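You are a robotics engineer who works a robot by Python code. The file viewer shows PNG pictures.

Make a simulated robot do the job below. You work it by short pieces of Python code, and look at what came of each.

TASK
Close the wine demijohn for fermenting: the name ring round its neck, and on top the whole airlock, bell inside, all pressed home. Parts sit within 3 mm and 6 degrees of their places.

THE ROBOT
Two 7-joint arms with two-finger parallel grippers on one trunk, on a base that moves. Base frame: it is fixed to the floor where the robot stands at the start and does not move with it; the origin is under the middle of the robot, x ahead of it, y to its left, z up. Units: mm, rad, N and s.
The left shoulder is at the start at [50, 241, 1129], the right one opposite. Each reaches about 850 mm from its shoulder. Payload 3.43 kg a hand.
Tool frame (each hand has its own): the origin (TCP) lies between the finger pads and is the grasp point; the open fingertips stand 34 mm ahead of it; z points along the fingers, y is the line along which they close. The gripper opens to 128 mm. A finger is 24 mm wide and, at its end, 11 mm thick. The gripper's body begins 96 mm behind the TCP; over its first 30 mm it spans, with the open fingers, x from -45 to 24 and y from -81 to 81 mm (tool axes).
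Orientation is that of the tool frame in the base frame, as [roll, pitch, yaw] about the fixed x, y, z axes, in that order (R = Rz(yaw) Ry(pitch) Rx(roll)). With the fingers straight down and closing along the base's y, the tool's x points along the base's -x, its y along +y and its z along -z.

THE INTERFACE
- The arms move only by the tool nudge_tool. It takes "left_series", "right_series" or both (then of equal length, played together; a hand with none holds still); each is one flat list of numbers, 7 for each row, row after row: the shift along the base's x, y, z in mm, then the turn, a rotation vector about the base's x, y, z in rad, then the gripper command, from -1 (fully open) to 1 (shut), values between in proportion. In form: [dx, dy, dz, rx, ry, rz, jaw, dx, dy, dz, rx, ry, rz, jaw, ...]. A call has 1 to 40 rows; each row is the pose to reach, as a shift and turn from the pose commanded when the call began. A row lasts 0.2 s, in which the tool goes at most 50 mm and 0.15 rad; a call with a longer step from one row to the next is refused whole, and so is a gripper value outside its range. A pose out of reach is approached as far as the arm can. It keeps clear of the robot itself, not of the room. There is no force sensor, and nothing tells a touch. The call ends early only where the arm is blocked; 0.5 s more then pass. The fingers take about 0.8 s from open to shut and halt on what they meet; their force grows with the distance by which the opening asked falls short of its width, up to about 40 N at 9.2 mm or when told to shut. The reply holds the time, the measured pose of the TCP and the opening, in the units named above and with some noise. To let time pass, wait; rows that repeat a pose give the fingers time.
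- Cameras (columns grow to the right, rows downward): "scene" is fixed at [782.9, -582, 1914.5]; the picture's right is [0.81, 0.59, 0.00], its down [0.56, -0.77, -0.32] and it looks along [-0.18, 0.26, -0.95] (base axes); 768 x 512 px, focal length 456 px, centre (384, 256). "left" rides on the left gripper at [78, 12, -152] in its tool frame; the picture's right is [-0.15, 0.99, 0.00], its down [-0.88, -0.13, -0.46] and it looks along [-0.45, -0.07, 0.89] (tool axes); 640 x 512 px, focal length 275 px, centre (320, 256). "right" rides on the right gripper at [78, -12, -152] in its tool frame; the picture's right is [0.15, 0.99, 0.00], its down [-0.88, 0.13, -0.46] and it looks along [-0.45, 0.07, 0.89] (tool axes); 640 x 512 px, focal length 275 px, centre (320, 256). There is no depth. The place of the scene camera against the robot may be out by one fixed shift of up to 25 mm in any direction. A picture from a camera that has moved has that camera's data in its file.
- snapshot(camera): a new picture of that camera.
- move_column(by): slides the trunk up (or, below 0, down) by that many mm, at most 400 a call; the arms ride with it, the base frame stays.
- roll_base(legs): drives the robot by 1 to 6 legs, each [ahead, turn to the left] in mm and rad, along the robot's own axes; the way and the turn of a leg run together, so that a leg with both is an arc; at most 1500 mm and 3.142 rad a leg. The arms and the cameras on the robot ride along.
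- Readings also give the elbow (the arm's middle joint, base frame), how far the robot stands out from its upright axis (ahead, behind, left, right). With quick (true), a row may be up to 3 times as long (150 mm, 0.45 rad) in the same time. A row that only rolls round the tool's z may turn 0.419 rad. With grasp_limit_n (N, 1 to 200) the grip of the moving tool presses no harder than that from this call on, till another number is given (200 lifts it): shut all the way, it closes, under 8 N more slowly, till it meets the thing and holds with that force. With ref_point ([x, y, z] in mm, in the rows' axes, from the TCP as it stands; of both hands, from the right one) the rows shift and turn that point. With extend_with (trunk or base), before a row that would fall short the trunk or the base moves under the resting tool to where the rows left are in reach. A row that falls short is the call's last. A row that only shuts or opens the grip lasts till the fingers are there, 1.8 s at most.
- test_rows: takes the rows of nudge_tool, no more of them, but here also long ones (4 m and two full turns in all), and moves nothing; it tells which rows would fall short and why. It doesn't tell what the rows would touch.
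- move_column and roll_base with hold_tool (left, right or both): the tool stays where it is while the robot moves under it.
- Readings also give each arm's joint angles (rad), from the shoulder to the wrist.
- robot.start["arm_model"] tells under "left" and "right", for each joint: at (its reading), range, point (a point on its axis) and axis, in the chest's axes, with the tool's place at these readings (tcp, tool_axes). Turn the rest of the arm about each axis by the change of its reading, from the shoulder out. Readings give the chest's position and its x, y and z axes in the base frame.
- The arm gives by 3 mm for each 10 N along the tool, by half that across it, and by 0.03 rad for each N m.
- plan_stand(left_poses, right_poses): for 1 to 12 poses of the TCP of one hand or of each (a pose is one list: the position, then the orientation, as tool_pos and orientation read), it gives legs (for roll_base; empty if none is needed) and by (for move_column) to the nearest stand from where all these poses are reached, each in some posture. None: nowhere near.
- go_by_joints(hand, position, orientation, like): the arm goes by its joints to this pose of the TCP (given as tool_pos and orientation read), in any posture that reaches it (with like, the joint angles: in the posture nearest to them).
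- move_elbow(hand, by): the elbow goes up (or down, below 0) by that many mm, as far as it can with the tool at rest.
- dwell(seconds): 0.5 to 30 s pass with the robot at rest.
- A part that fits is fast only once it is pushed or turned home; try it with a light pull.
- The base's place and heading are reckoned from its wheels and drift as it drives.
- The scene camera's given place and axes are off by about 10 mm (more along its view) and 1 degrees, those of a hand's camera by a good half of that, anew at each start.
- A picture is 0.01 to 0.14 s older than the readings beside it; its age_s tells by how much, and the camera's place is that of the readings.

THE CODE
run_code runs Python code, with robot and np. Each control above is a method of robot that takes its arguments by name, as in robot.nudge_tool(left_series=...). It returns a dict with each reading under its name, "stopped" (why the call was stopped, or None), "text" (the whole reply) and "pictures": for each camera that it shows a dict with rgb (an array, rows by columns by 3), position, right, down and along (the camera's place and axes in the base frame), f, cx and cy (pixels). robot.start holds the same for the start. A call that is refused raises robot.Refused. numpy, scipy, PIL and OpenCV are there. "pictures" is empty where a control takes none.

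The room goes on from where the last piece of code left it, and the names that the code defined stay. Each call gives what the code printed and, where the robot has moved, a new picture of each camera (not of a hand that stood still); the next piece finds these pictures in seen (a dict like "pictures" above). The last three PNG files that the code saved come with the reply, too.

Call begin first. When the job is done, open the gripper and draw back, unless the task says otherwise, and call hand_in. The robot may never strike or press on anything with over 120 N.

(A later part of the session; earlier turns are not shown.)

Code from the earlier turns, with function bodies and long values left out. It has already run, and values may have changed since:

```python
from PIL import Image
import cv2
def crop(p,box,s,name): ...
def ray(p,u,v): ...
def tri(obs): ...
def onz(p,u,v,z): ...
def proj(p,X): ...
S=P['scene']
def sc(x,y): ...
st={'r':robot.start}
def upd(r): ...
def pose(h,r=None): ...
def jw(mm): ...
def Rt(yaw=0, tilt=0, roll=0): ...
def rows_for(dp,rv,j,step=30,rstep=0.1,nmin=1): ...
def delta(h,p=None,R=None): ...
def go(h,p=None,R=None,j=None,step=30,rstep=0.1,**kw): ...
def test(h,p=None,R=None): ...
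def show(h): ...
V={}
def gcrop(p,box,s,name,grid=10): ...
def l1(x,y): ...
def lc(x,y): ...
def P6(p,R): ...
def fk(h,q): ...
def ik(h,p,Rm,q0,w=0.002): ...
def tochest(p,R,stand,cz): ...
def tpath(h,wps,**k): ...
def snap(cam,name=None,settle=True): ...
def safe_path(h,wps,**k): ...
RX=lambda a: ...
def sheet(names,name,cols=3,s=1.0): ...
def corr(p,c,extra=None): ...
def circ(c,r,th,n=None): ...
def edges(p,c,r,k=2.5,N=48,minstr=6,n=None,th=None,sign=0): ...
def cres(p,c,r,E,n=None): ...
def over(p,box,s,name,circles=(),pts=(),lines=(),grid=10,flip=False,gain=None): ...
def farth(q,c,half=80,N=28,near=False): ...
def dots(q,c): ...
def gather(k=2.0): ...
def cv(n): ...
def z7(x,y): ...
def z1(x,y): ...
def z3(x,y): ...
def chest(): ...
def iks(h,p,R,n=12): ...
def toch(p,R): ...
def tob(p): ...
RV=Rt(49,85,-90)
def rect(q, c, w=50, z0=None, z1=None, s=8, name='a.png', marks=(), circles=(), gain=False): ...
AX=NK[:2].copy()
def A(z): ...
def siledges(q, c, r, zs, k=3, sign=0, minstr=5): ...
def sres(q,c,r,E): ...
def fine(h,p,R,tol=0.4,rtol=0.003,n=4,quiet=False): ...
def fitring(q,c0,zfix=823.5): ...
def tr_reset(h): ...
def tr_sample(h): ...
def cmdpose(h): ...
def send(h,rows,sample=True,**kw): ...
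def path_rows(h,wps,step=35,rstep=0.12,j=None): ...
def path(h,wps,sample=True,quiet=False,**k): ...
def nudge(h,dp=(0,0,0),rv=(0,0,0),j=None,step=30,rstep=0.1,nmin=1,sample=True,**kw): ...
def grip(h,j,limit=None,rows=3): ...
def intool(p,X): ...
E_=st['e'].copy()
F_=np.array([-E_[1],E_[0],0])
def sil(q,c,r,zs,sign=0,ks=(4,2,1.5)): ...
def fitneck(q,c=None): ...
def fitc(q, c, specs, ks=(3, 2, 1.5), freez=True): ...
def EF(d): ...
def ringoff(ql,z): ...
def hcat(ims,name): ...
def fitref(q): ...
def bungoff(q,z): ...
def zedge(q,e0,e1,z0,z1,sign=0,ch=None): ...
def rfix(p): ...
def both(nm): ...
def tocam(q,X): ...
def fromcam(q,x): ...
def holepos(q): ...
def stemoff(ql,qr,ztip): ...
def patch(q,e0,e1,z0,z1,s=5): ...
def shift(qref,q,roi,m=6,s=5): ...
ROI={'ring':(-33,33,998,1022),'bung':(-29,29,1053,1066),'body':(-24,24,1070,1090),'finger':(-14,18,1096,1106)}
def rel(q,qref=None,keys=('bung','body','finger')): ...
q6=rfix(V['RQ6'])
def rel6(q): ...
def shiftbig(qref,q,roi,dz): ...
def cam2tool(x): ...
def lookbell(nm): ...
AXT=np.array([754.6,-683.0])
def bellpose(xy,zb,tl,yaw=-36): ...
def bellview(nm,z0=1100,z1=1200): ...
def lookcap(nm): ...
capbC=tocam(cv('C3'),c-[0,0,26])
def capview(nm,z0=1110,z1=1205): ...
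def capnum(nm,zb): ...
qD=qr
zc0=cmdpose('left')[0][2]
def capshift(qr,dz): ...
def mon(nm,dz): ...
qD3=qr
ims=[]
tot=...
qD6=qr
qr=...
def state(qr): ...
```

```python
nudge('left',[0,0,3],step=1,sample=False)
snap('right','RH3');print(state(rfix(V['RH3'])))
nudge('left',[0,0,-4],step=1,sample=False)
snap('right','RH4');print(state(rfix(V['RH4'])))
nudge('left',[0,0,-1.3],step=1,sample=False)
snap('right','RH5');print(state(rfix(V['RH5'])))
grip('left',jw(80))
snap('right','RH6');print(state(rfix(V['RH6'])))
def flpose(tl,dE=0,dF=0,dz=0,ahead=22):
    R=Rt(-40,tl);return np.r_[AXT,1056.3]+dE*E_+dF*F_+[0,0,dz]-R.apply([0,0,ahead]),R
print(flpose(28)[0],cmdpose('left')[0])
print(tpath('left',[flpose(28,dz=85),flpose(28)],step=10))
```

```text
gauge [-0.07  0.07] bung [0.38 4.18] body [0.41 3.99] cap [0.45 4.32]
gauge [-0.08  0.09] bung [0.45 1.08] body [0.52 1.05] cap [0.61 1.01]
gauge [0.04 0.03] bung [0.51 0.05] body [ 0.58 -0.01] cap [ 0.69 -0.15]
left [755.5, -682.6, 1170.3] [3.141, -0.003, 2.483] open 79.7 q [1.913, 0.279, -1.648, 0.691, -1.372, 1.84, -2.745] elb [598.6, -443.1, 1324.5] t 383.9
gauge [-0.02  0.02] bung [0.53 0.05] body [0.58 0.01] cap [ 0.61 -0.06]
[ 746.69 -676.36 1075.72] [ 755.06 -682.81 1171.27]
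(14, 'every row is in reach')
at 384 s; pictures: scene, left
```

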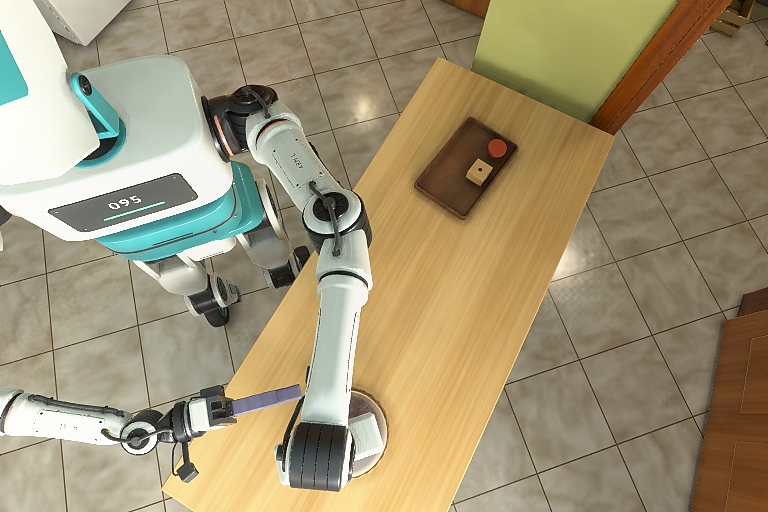

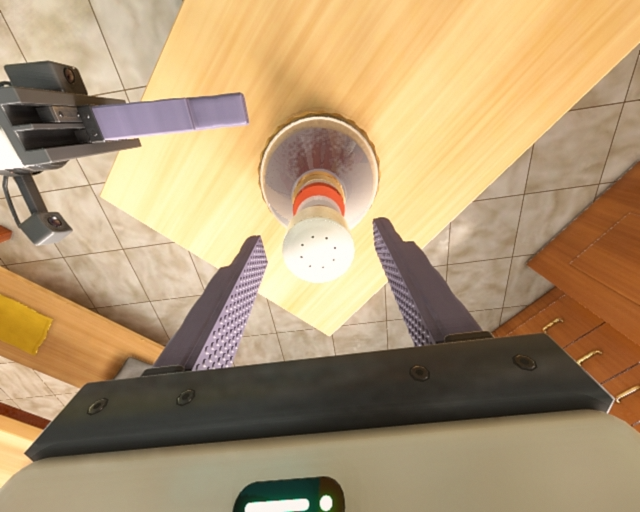

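```python
path('left',[flpose(28,dz=85)],step=10,rstep=0.07)
path('left',[flpose(28,dz=20)],step=8)
ql,qr=both('I0');print(state(qr))
rect(qr,A(1050),90,1010,1220,4,'b.png')
```

```text
left [746.0, -676.6, 1161.5] [3.141, 0.492, 2.439] open 79.7 q [1.963, 0.71, -1.677, 1.574, -1.625, 1.377, -2.335] elb [621.4, -312.2, 1318.6] t 386.2
left [746.8, -676.0, 1095.9] [-3.141, 0.488, 2.439] open 79.7 q [1.881, 0.74, -1.751, 1.651, -1.71, 1.258, -2.265] elb [627.2, -305.6, 1296.9] t 388.5
left [746.9, -676.0, 1095.9] [-3.141, 0.488, 2.439] open 79.7 q [1.881, 0.74, -1.751, 1.651, -1.71, 1.26, -2.265] elb [627.2, -305.6, 1296.9] t 389.0
gauge [-0.05  0.03] bung [0.51 0.05] body [ 0.42 -0.09] cap [ 0.64 -0.05]
at 389 s; pictures: scene, left, b.png
```

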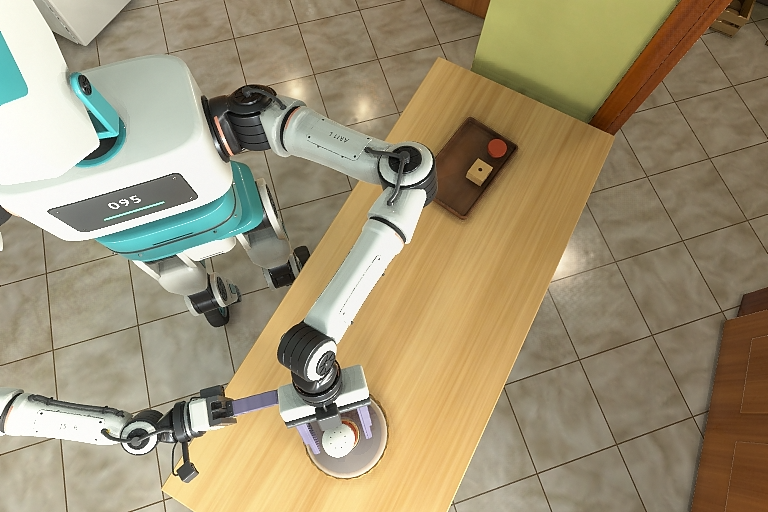

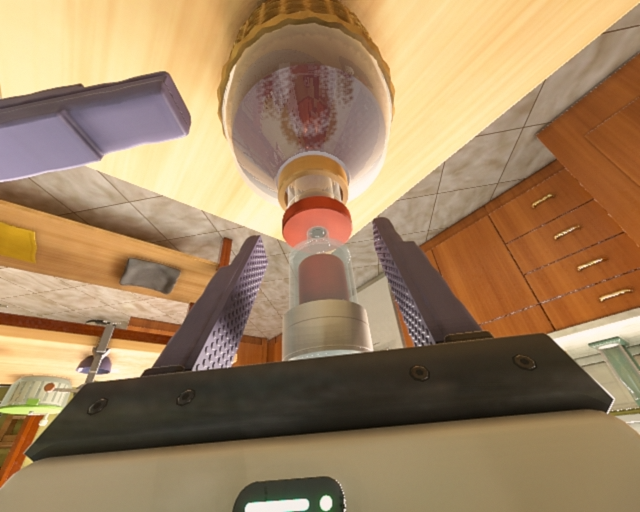

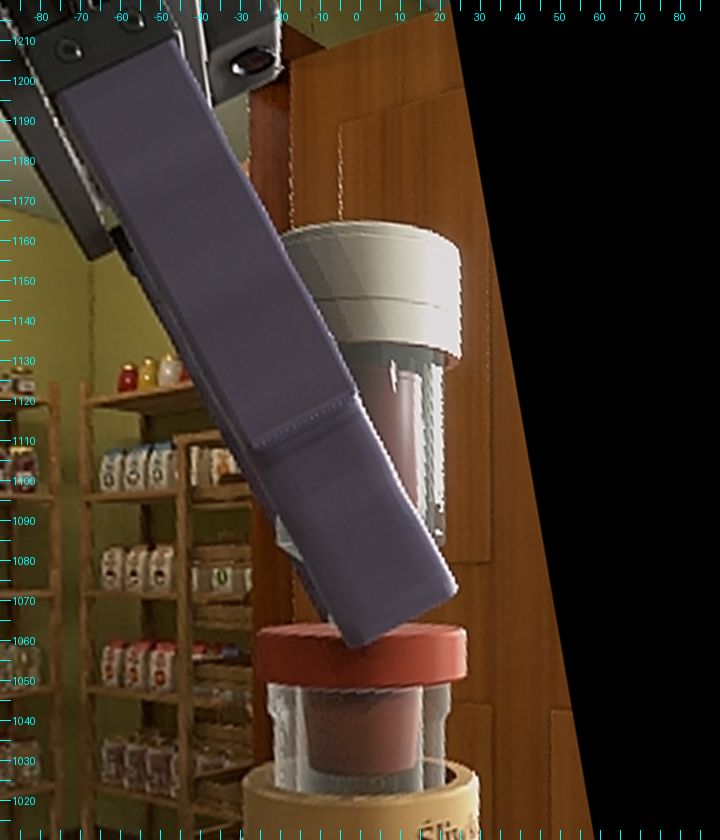

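```python
grip('left',jw(64))
path('left',[flpose(28,dz=2)],step=4)
def flange_tool(ql):
    c,sd=fitc(ql,[*AX,1062.3],[(0,25.9,'near',75,0),(-11.5,25.9,'near',70,0),(0,25.9,'far',85,0)],freez=False);return cam2tool(tocam(ql,c-[0,0,6])),sd,c
ql,qr=both('I1');t,sd,c=flange_tool(ql);print(t,sd,state(qr))
a=rect(qr,A(1050),90,1010,1220,4,None)
b=over(ql,(250,160,390,300),6,None,[(c,25.9),(c-[0,0,11.5],25.9)]);hcat([a,b],'b.png')
```

```text
left [746.9, -676.0, 1095.9] [-3.141, 0.488, 2.439] open 64.9 q [1.881, 0.74, -1.751, 1.651, -1.71, 1.258, -2.265] elb [627.2, -305.6, 1296.9] t 390.5
left [746.1, -676.6, 1078.1] [-3.141, 0.488, 2.439] open 64.9 q [1.85, 0.745, -1.763, 1.665, -1.742, 1.229, -2.248] elb [631.0, -306.7, 1285.1] t 392.0
left [746.1, -676.4, 1078.1] [-3.141, 0.488, 2.439] open 64.9 q [1.85, 0.747, -1.763, 1.665, -1.742, 1.229, -2.248] elb [631.0, -306.7, 1285.1] t 392.5
[-0.82  0.21 24.81] 0.5301459975096054 gauge [-0.01 -0.  ] bung [0.56 0.06] body [1.61 1.58] cap [ 0.58 -0.01]
at 392 s; pictures: scene, left, b.png
```

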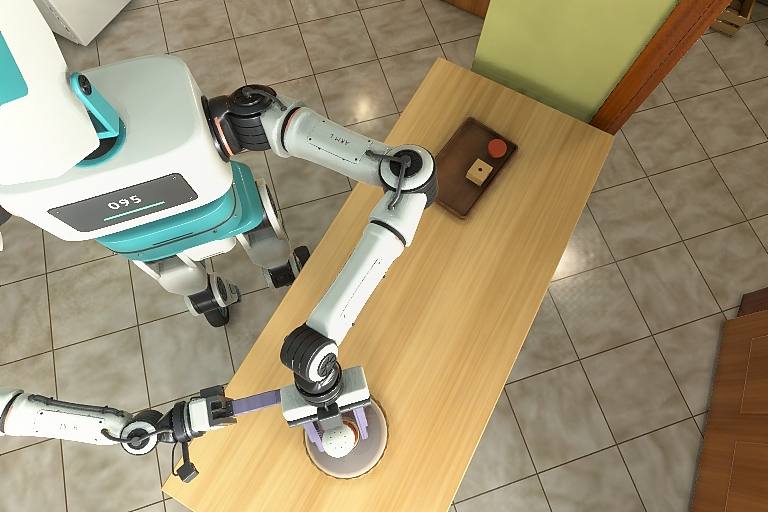

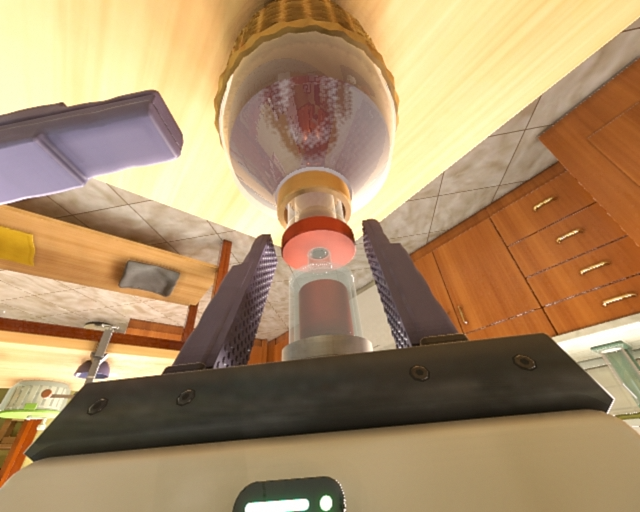

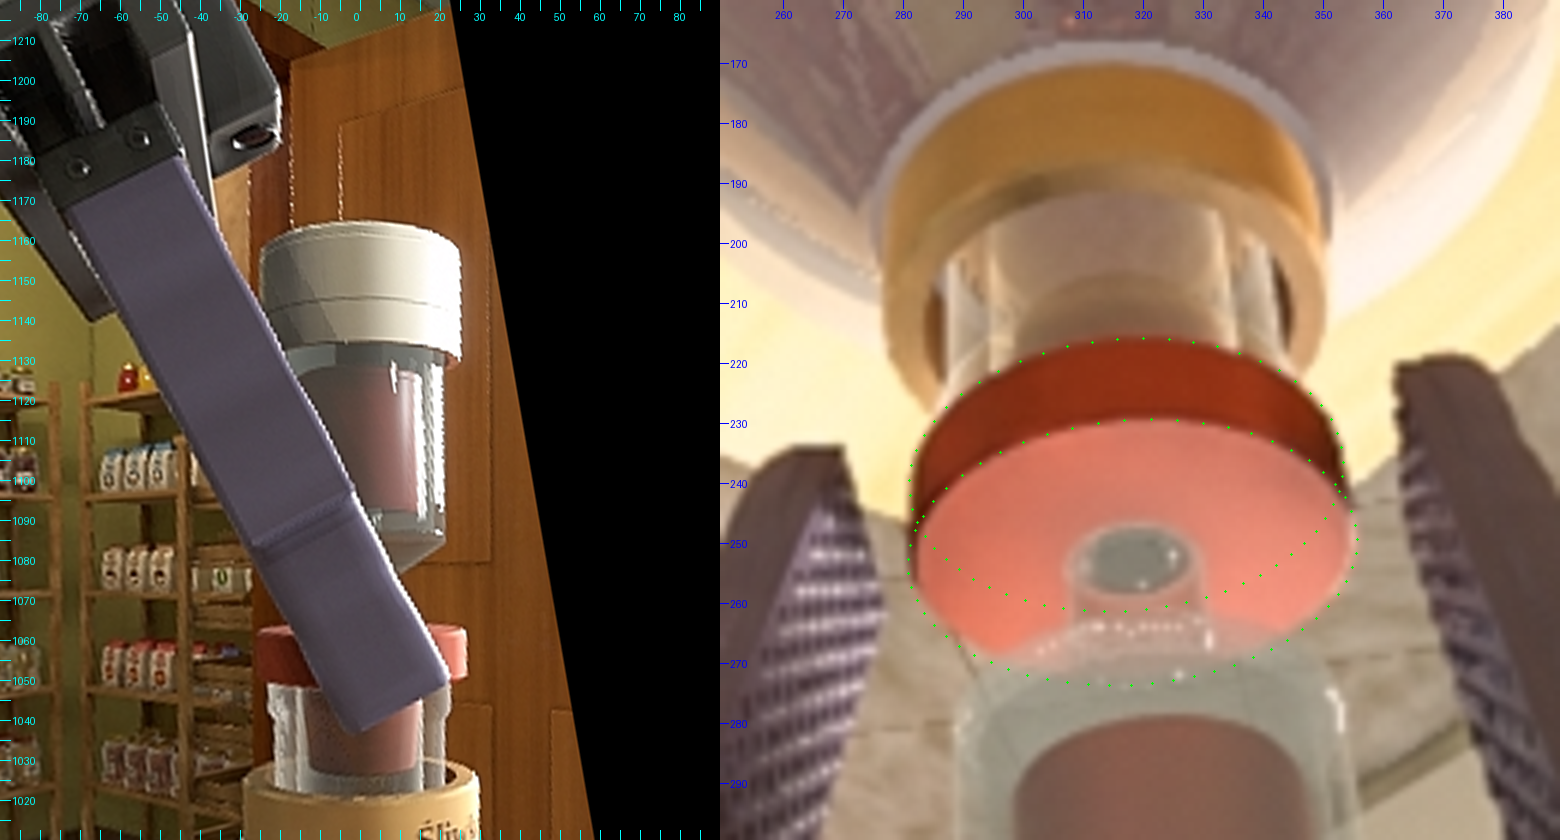

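```python
def state(qr):
    r0=shift(qD6,qr,ROI['ring'])
    return 'gauge %s bungR %s bungL %s body %s cap %s'%(r0,shift(qD6,qr,(22.5,31,1054,1068),m=3)-r0,shift(qD6,qr,(-30,-20,1046,1066),m=3)-r0,shift(qD6,qr,(12,25,1079,1092),m=3)-r0,shift(qD6,qr,(-5,28,1126,1150),m=3)-r0)
print('was latched:',state(rfix(V['RD33'])));print('now',state(qr))
grip('left',1.0,limit=35)
snap('right','RI2');print(state(rfix(V['RI2'])))
for i,dz in enumerate([-2.5,-2.5,-2]):
    nudge('left',[0,0,dz],step=1,sample=False)
    snap('right','RI3%d'%i);print(st['r']['left_tool_pos'],state(rfix(V['RI3%d'%i])))
```

```text
was latched: gauge [-0.02  0.06] bungR [0.01 0.13] bungL [0.03 0.1 ] body [0.03 0.09] cap [0.17 0.63]
now gauge [-0.01 -0.  ] bungR [0.57 0.07] bungL [0.05 0.11] body [ 0.57 -0.03] cap [ 0.56 -0.03]
left [745.6, -676.1, 1078.2] [3.141, 0.488, 2.439] open 50.2 q [1.85, 0.745, -1.763, 1.665, -1.742, 1.23, -2.246] elb [631.0, -306.7, 1285.1] t 393.8
gauge [ 0.25 -0.17] bungR [0.04 0.19] bungL [0.01 0.19] body [0.03 0.15] cap [0.13 0.17]
[745.6, -676.1, 1078.2] gauge [ 0.21 -0.08] bungR [0.02 0.05] bungL [0.07 0.11] body [-0.01  0.05] cap [ 0.   -0.02]
[745.6, -676.1, 1078.2] gauge [ 0.87 -0.55] bungR [0.05 0.13] bungL [-0.01  0.17] body [0.1 0. ] cap [0.09 0.01]
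[747.0, -675.5, 1077.7] gauge [ 1.08 -0.76] bungR [0.08 0.16] bungL [-0.    0.21] body [0.07 0.12] cap [0.13 0.02]
at 398 s; pictures: scene, left
```

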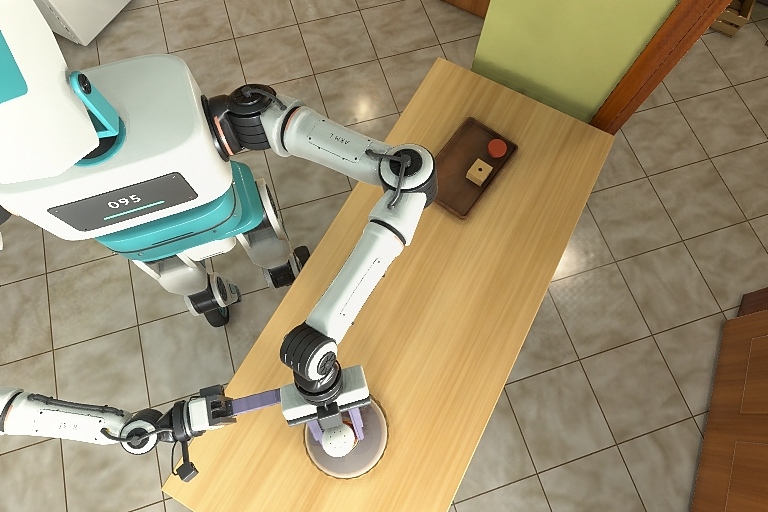

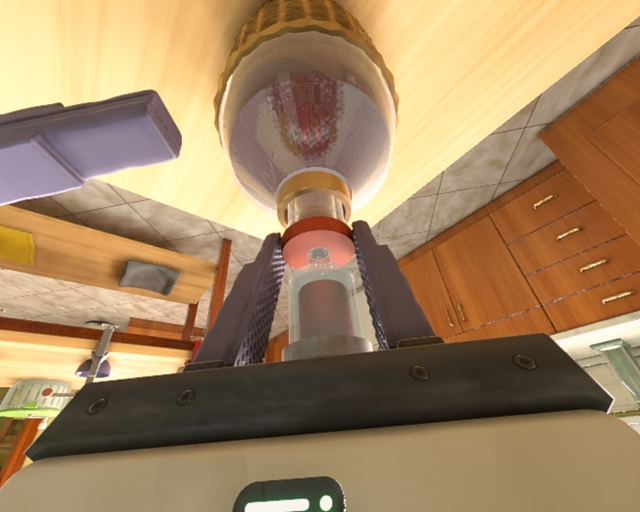

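```python
for i,dz in enumerate([3.5,3.5,1.2,1.0]):
    nudge('left',[0,0,dz],step=1,sample=False)
    snap('right','RI4%d'%i);print(st['r']['left_tool_pos'],state(rfix(V['RI4%d'%i])))
```

```text
[747.1, -675.5, 1077.7] gauge [ 0.59 -0.7 ] bungR [0.05 0.11] bungL [0.05 0.21] body [0.08 0.04] cap [ 0.2  -0.06]
[747.1, -675.6, 1077.8] gauge [ 0.28 -0.37] bungR [0.05 0.14] bungL [-0.01  0.24] body [0.01 0.16] cap [0.15 0.18]
[747.1, -675.6, 1077.8] gauge [ 0.15 -0.2 ] bungR [0.04 0.14] bungL [0.01 0.2 ] body [0.04 0.18] cap [0.13 0.19]
[747.2, -675.6, 1077.8] gauge [ 0.05 -0.06] bungR [0.02 0.21] bungL [0.04 0.2 ] body [0.06 0.16] cap [0.15 0.15]
at 403 s; pictures: scene
```

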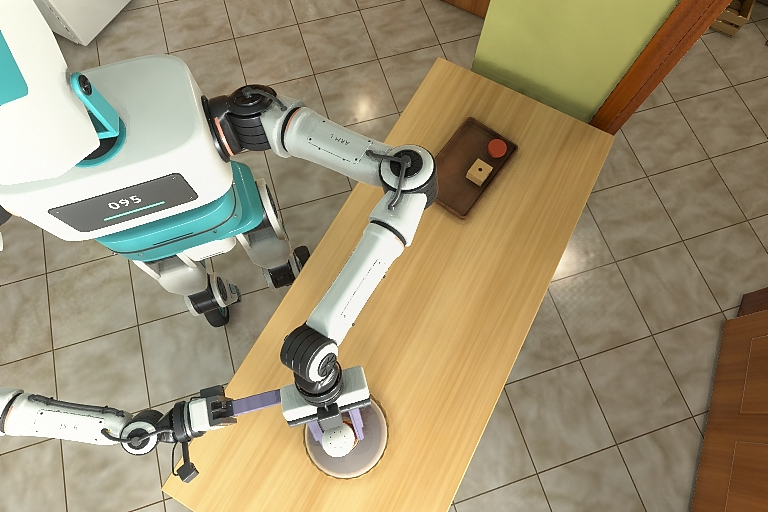

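```python
for i,dz in enumerate([1.0,0.9,-3.0]):
    nudge('left',[0,0,dz],step=1,sample=False)
    snap('right','RI5%d'%i);print(st['r']['left_tool_pos'],state(rfix(V['RI5%d'%i])))
```

```text
[747.2, -675.7, 1077.8] gauge [-0.06  0.03] bungR [0.  0.2] bungL [0.01 0.19] body [0.06 0.15] cap [0.07 0.19]
[747.3, -675.7, 1077.9] gauge [-0.2   0.12] bungR [0.02 0.28] bungL [0.06 0.26] body [0.04 0.17] cap [0.06 0.27]
[747.2, -675.7, 1077.9] gauge [0.16 0.1 ] bungR [0.   0.24] bungL [-0.06  0.17] body [0.   0.12] cap [0.03 0.2 ]
at 405 s; pictures: scene
```

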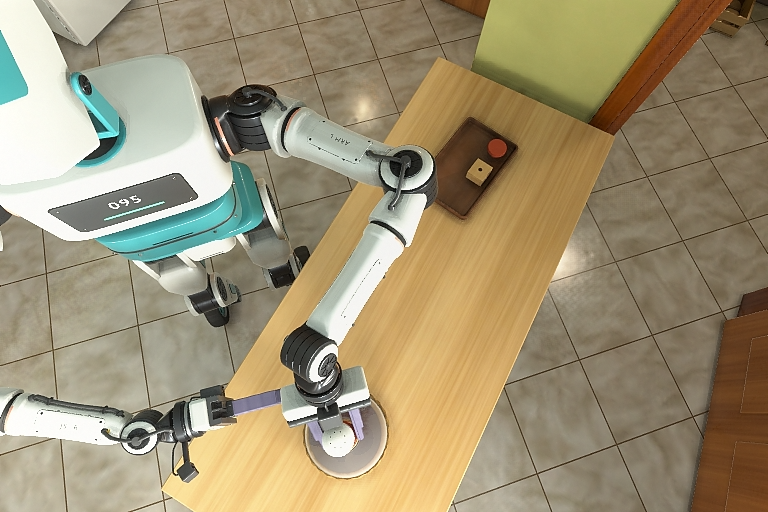

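```python
grip('left',jw(80))
path('left',[flpose(28,dz=85)],step=8)
path('left',[([*AXT,1175],Rt(-39,10)),([754.9,-683.4,1204.5],Rt(-38,0))],step=8,rstep=0.07)
grip('left',jw(70))
def avgimg(n=6):
    ims=[snap('right',None,i==0)['rgb'].astype(np.float32) for i in range(n)]
    return rfix({'rgb':np.mean(ims,0).round().astype(np.uint8)})
qr=avgimg()
def state2(qr,ref):
    r0=shift(ref,qr,ROI['ring'],m=3)
    return 'gauge %s '%r0+' '.join('%s %s'%(k,shift(ref,qr,roi,m=3)-r0) for k,roi in [('bung',(-29,29,1046,1067)),('body',(-24,24,1070,1090)),('bell',(-18,16,1089,1099)),('cap',(-28,27,1126,1156))])
print('vs loose bung (D6):',state2(qr,qD6))
print('vs fast bung, before cap (F6):',state2(qr,rfix(V['RF6'])))
print('vs first fast bung (Q6):',state2(qr,q6))
print('D6 vs F6:',state2(qD6,rfix(V['RF6'])))
rect(qr,A(1050),45,995,1175,6,'b.png')
```

```text
left [746.2, -676.1, 1079.2] [-3.141, 0.482, 2.445] open 80.3 q [1.848, 0.74, -1.758, 1.656, -1.738, 1.239, -2.246] elb [631.2, -308.4, 1288.2] t 406.6
left [746.1, -676.1, 1161.8] [-3.141, 0.482, 2.445] open 80.3 q [1.963, 0.707, -1.674, 1.566, -1.618, 1.388, -2.335] elb [621.6, -315.0, 1319.8] t 409.3
left [755.3, -682.3, 1205.5] [3.139, -0.006, 2.475] open 80.3 q [1.965, 0.202, -1.667, 0.536, -1.356, 1.901, -2.827] elb [578.3, -459.0, 1343.1] t 411.5
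left [755.1, -682.4, 1205.3] [3.138, -0.008, 2.475] open 69.7 q [1.965, 0.202, -1.667, 0.538, -1.356, 1.901, -2.827] elb [578.3, -459.0, 1343.1] t 412.4
vs loose bung (D6): gauge [0.02 0.05] bung [0.01 0.09] body [0.02 0.12] bell [-0.    0.02] cap [-0.01  0.07]
vs fast bung, before cap (F6): gauge [0.04 0.03] bung [-0.01 -0.  ] body [-0.03 -0.01] bell [-0.03 -0.01] cap [2.96 2.97]
vs first fast bung (Q6): gauge [-0.08  0.16] bung [-0.03  0.02] body [-2.92  0.25] bell [3.08 2.84] cap [-1.04  2.84]
D6 vs F6: gauge [ 0.02 -0.02] bung [-0.02 -0.1 ] body [-0.05 -0.14] bell [-0.05 -0.04] cap [2.98 3.02]
at 413 s; pictures: scene, left, b.png
```

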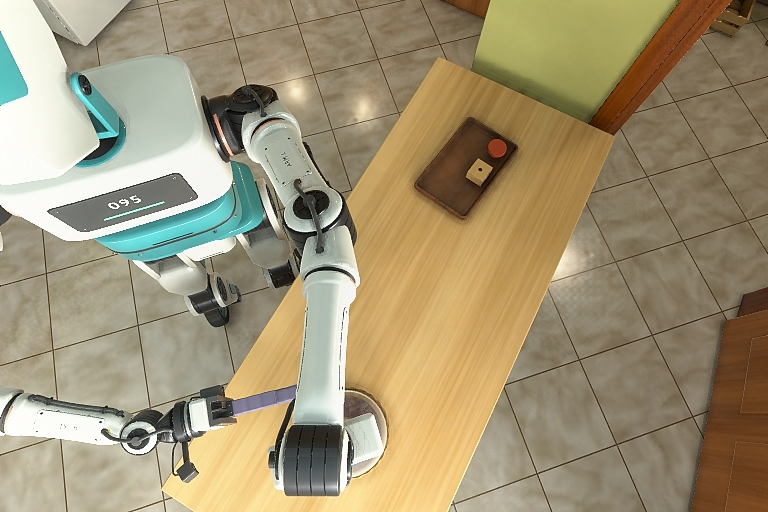

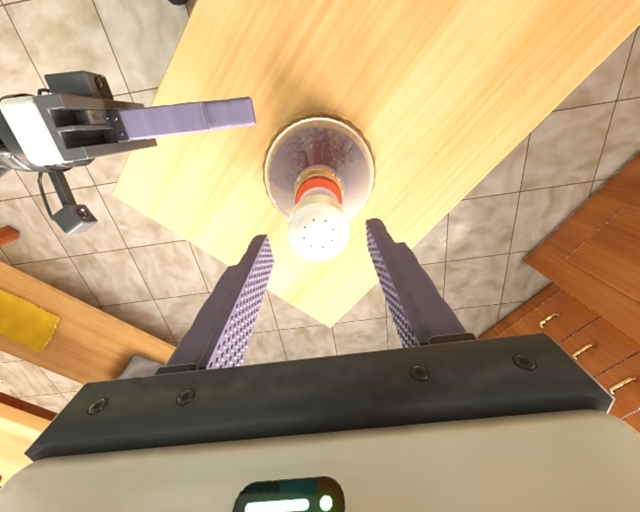

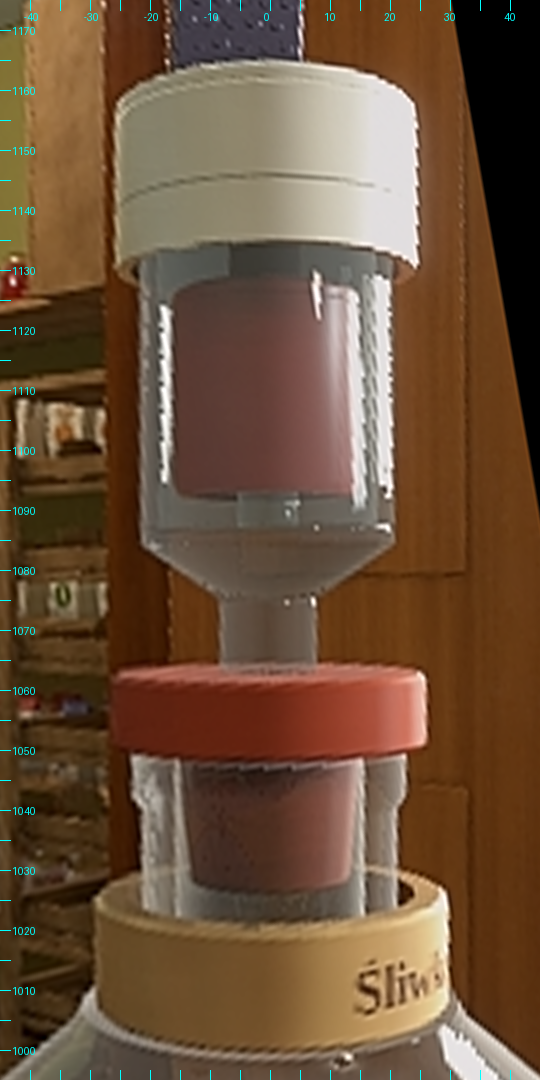

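```python
grip('left',-1.0)
path('left',[([715,-648,1225],Rt(-38,12)),([665,-600,1200],Rt(-40,40))],step=15,rstep=0.08)
snap('left','Z0');ql=cv('Z0')
for nm,r_,zs in [('neck',21.2,np.arange(1033,1039,1.)),('ring',29.3,np.arange(1012,1023,1.)),('bung',26,np.arange(1053,1060,1.)),('body',21,np.arange(1092,1122,2.)),('bell',15.3,np.arange(1098,1120,2.)),('cap',25,np.arange(1134,1152,2.))]:
    try: print(nm,'left',sil(ql,AX,r_,zs,ks=(2.5,2,1.5)),'right',sil(qr,AX,r_,zs,ks=(2.5,2,1.5)))
    except Exception as e: print(nm,e)
a=rect(ql,A(1050),45,985,1175,5,None,marks=[A(z) for z in range(1010,1160,20)]);b=rect(qr,A(1050),45,985,1175,5,None,marks=[A(z) for z in range(1010,1160,20)]);hcat([a,b],'b.png')
```

```text
left [755.2, -682.3, 1205.4] [3.139, -0.005, 2.474] open 127.6 q [1.965, 0.204, -1.667, 0.538, -1.356, 1.901, -2.827] elb [578.3, -459.0, 1343.1] t 414.5
left [665.4, -599.2, 1199.7] [-3.139, 0.694, 2.447] open 127.6 q [2.136, 1.016, -1.642, 2.159, -1.71, 1.421, -2.039] elb [597.6, -213.4, 1318.8] t 417.2
neck left [-0.02 18.55  0.12 10.  ] right [-0.18 21.24  0.08 12.  ]
ring left [-0.06 29.53  0.44 21.  ] right [ 0.18 29.33  0.19 22.  ]
bung left [ 0.03 25.35  0.1  13.  ] right [-0.48 26.34  0.43 14.  ]
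body left [-0.79 20.3   0.53 27.  ] right [-0.75 20.92  0.23 30.  ]
bell left [-0.37 14.66  0.23 21.  ] right [-0.54 16.    0.41 22.  ]
cap left [-0.14 25.04  0.15 18.  ] right [-0.75 25.12  0.14 18.  ]
at 418 s; pictures: scene, left, b.png
```

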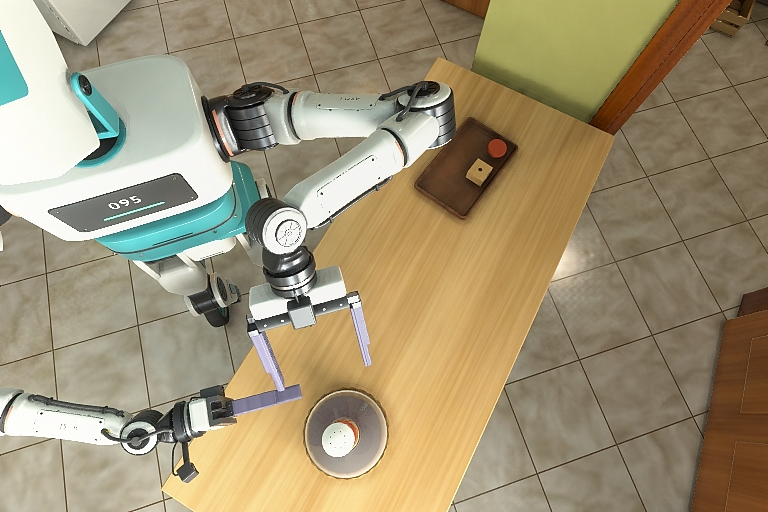

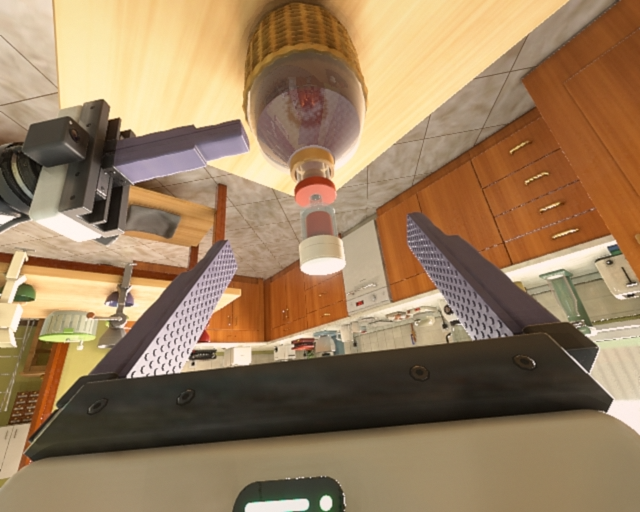

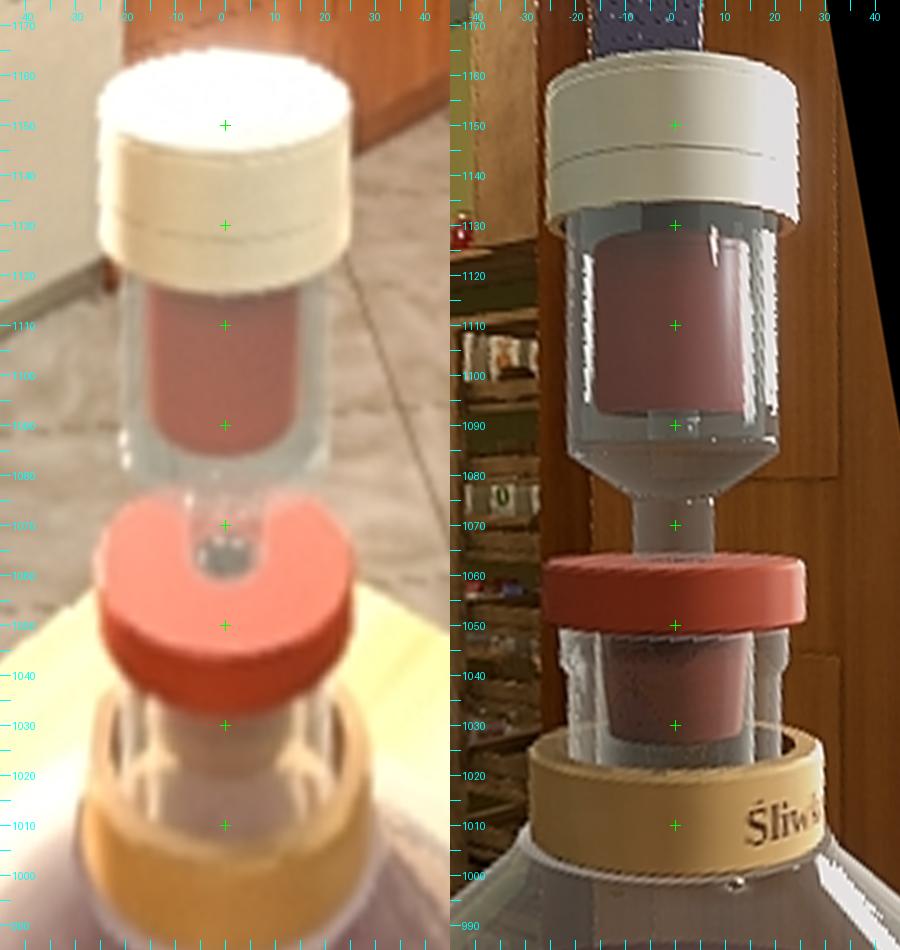

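```python
safe_path('left',[([670,-480,1200],Rt(-35,35))],step=25)
snap('right','RZ1');print(state2(rfix(V['RZ1']),qr))
tr_reset('right')
safe_path('right',[([540,-790,1090],RV),([480,-850,1150],RV)],step=25)
grip('right',-1.0)
upd(robot.dwell(seconds=3))
sN=snap('scene',None,False);snap('right','RZ2',False)
im=np.hstack([S['rgb'][100:230,400:540],sN['rgb'][100:230,400:540]]);im2=np.hstack([S['rgb'][370:500,280:420],sN['rgb'][370:500,280:420]])
Image.fromarray(cv2.resize(np.vstack([im,im2]),None,fx=4,fy=4,interpolation=cv2.INTER_CUBIC)).save('a.png')
rect(cv('RZ2'),A(1050),95,790,1190,2,'b.png')
```

```text
left [668.8, -479.4, 1199.8] [3.14, 0.611, 2.528] open 127.6 q [2.192, 1.358, -1.567, 2.262, -1.567, 1.59, -2.222] elb [554.4, -128.7, 1274.6] t 419.1
gauge [-0.01 -0.01] bung [-0.01 -0.01] body [-0.   -0.01] bell [-0.01 -0.13] cap [0.01 0.01]
right [480.1, -850.9, 1149.5] [-1.66, 0.001, -0.717] open 0.0 q [1.513, 1.047, -1.679, 1.737, -0.031, 0.785, -0.124] elb [28.8, -1026.4, 1215.4] t 422.1
right [480.4, -850.7, 1149.0] [-1.66, 0.0, -0.717] open 128.1 q [1.51, 1.045, -1.677, 1.735, -0.031, 0.787, -0.126] elb [30.7, -1026.3, 1216.9] t 423.9
at 427 s; pictures: scene, right, left, a.png, b.png
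```

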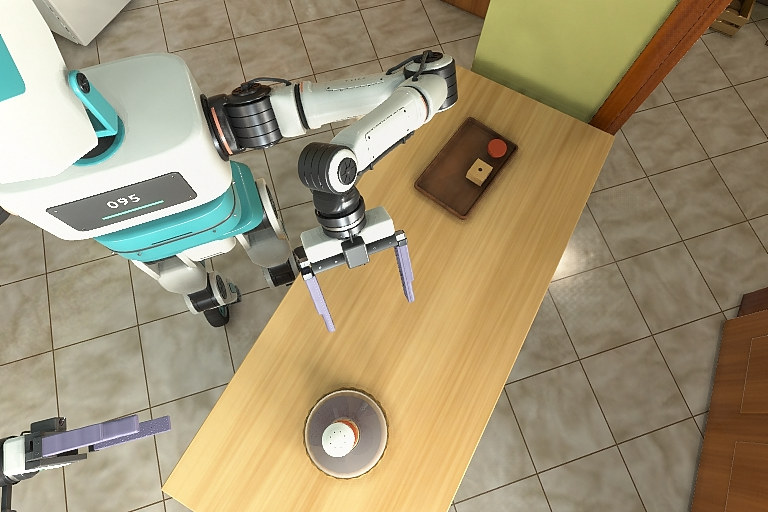

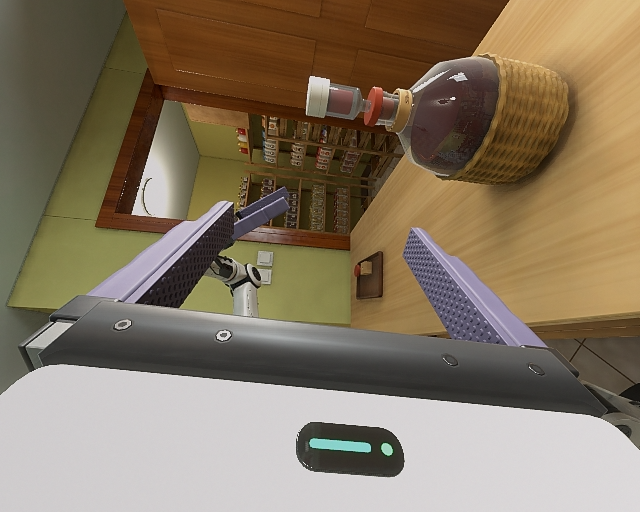

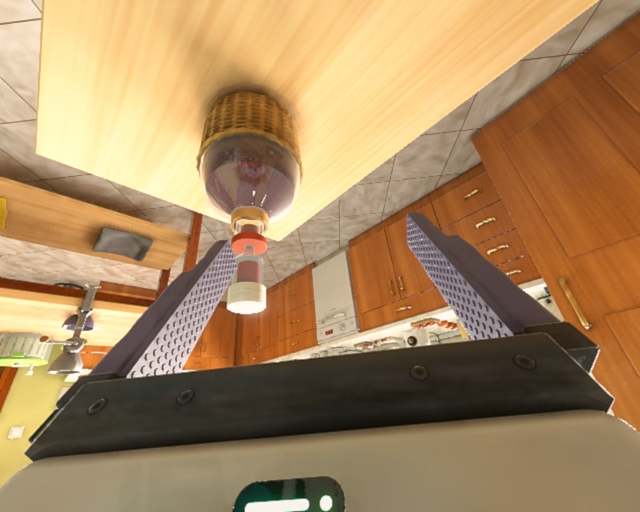

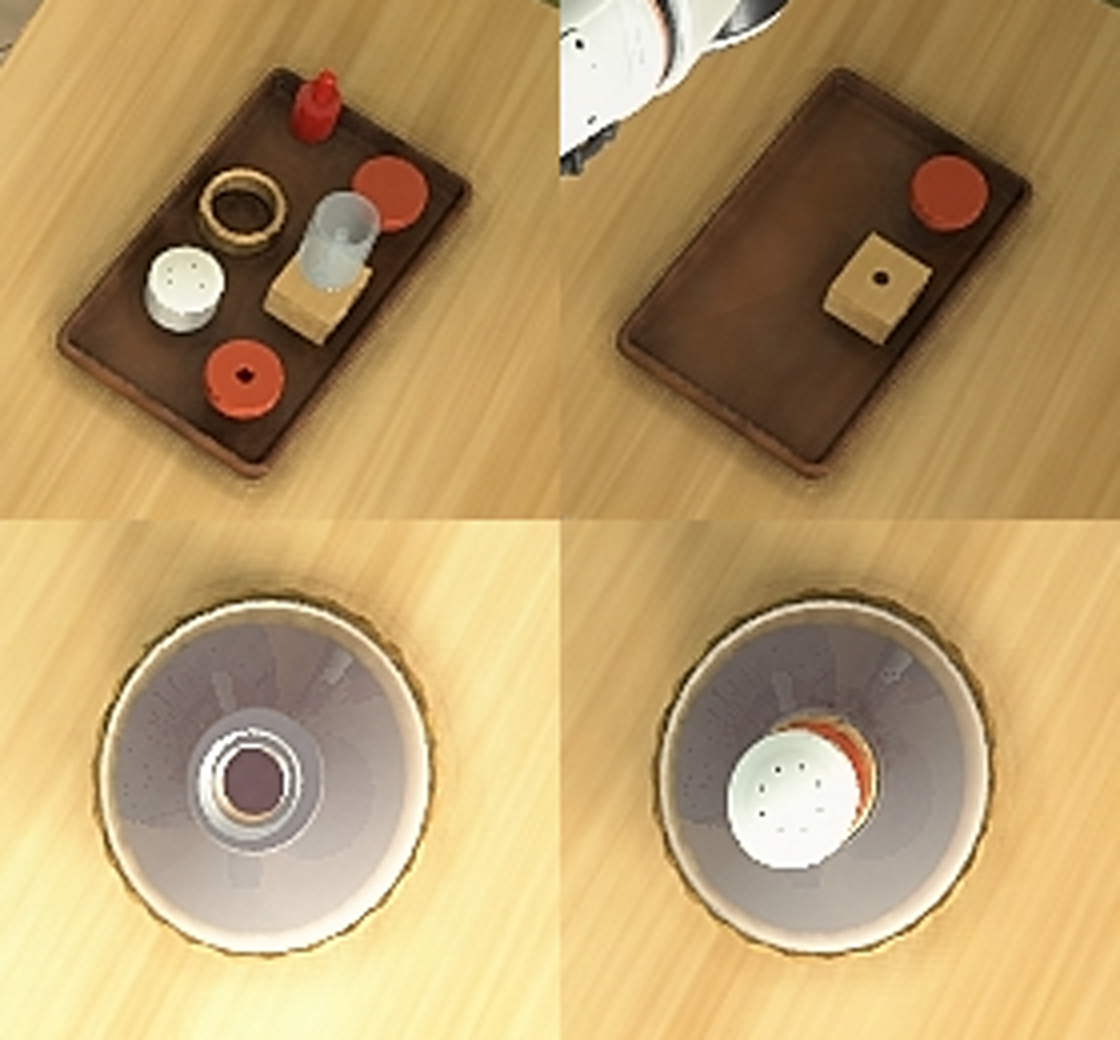

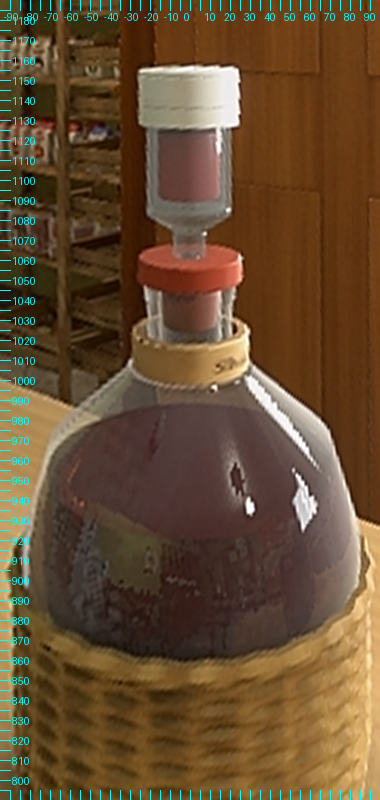

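Request:
hand_in()

```text
Handed in.
```

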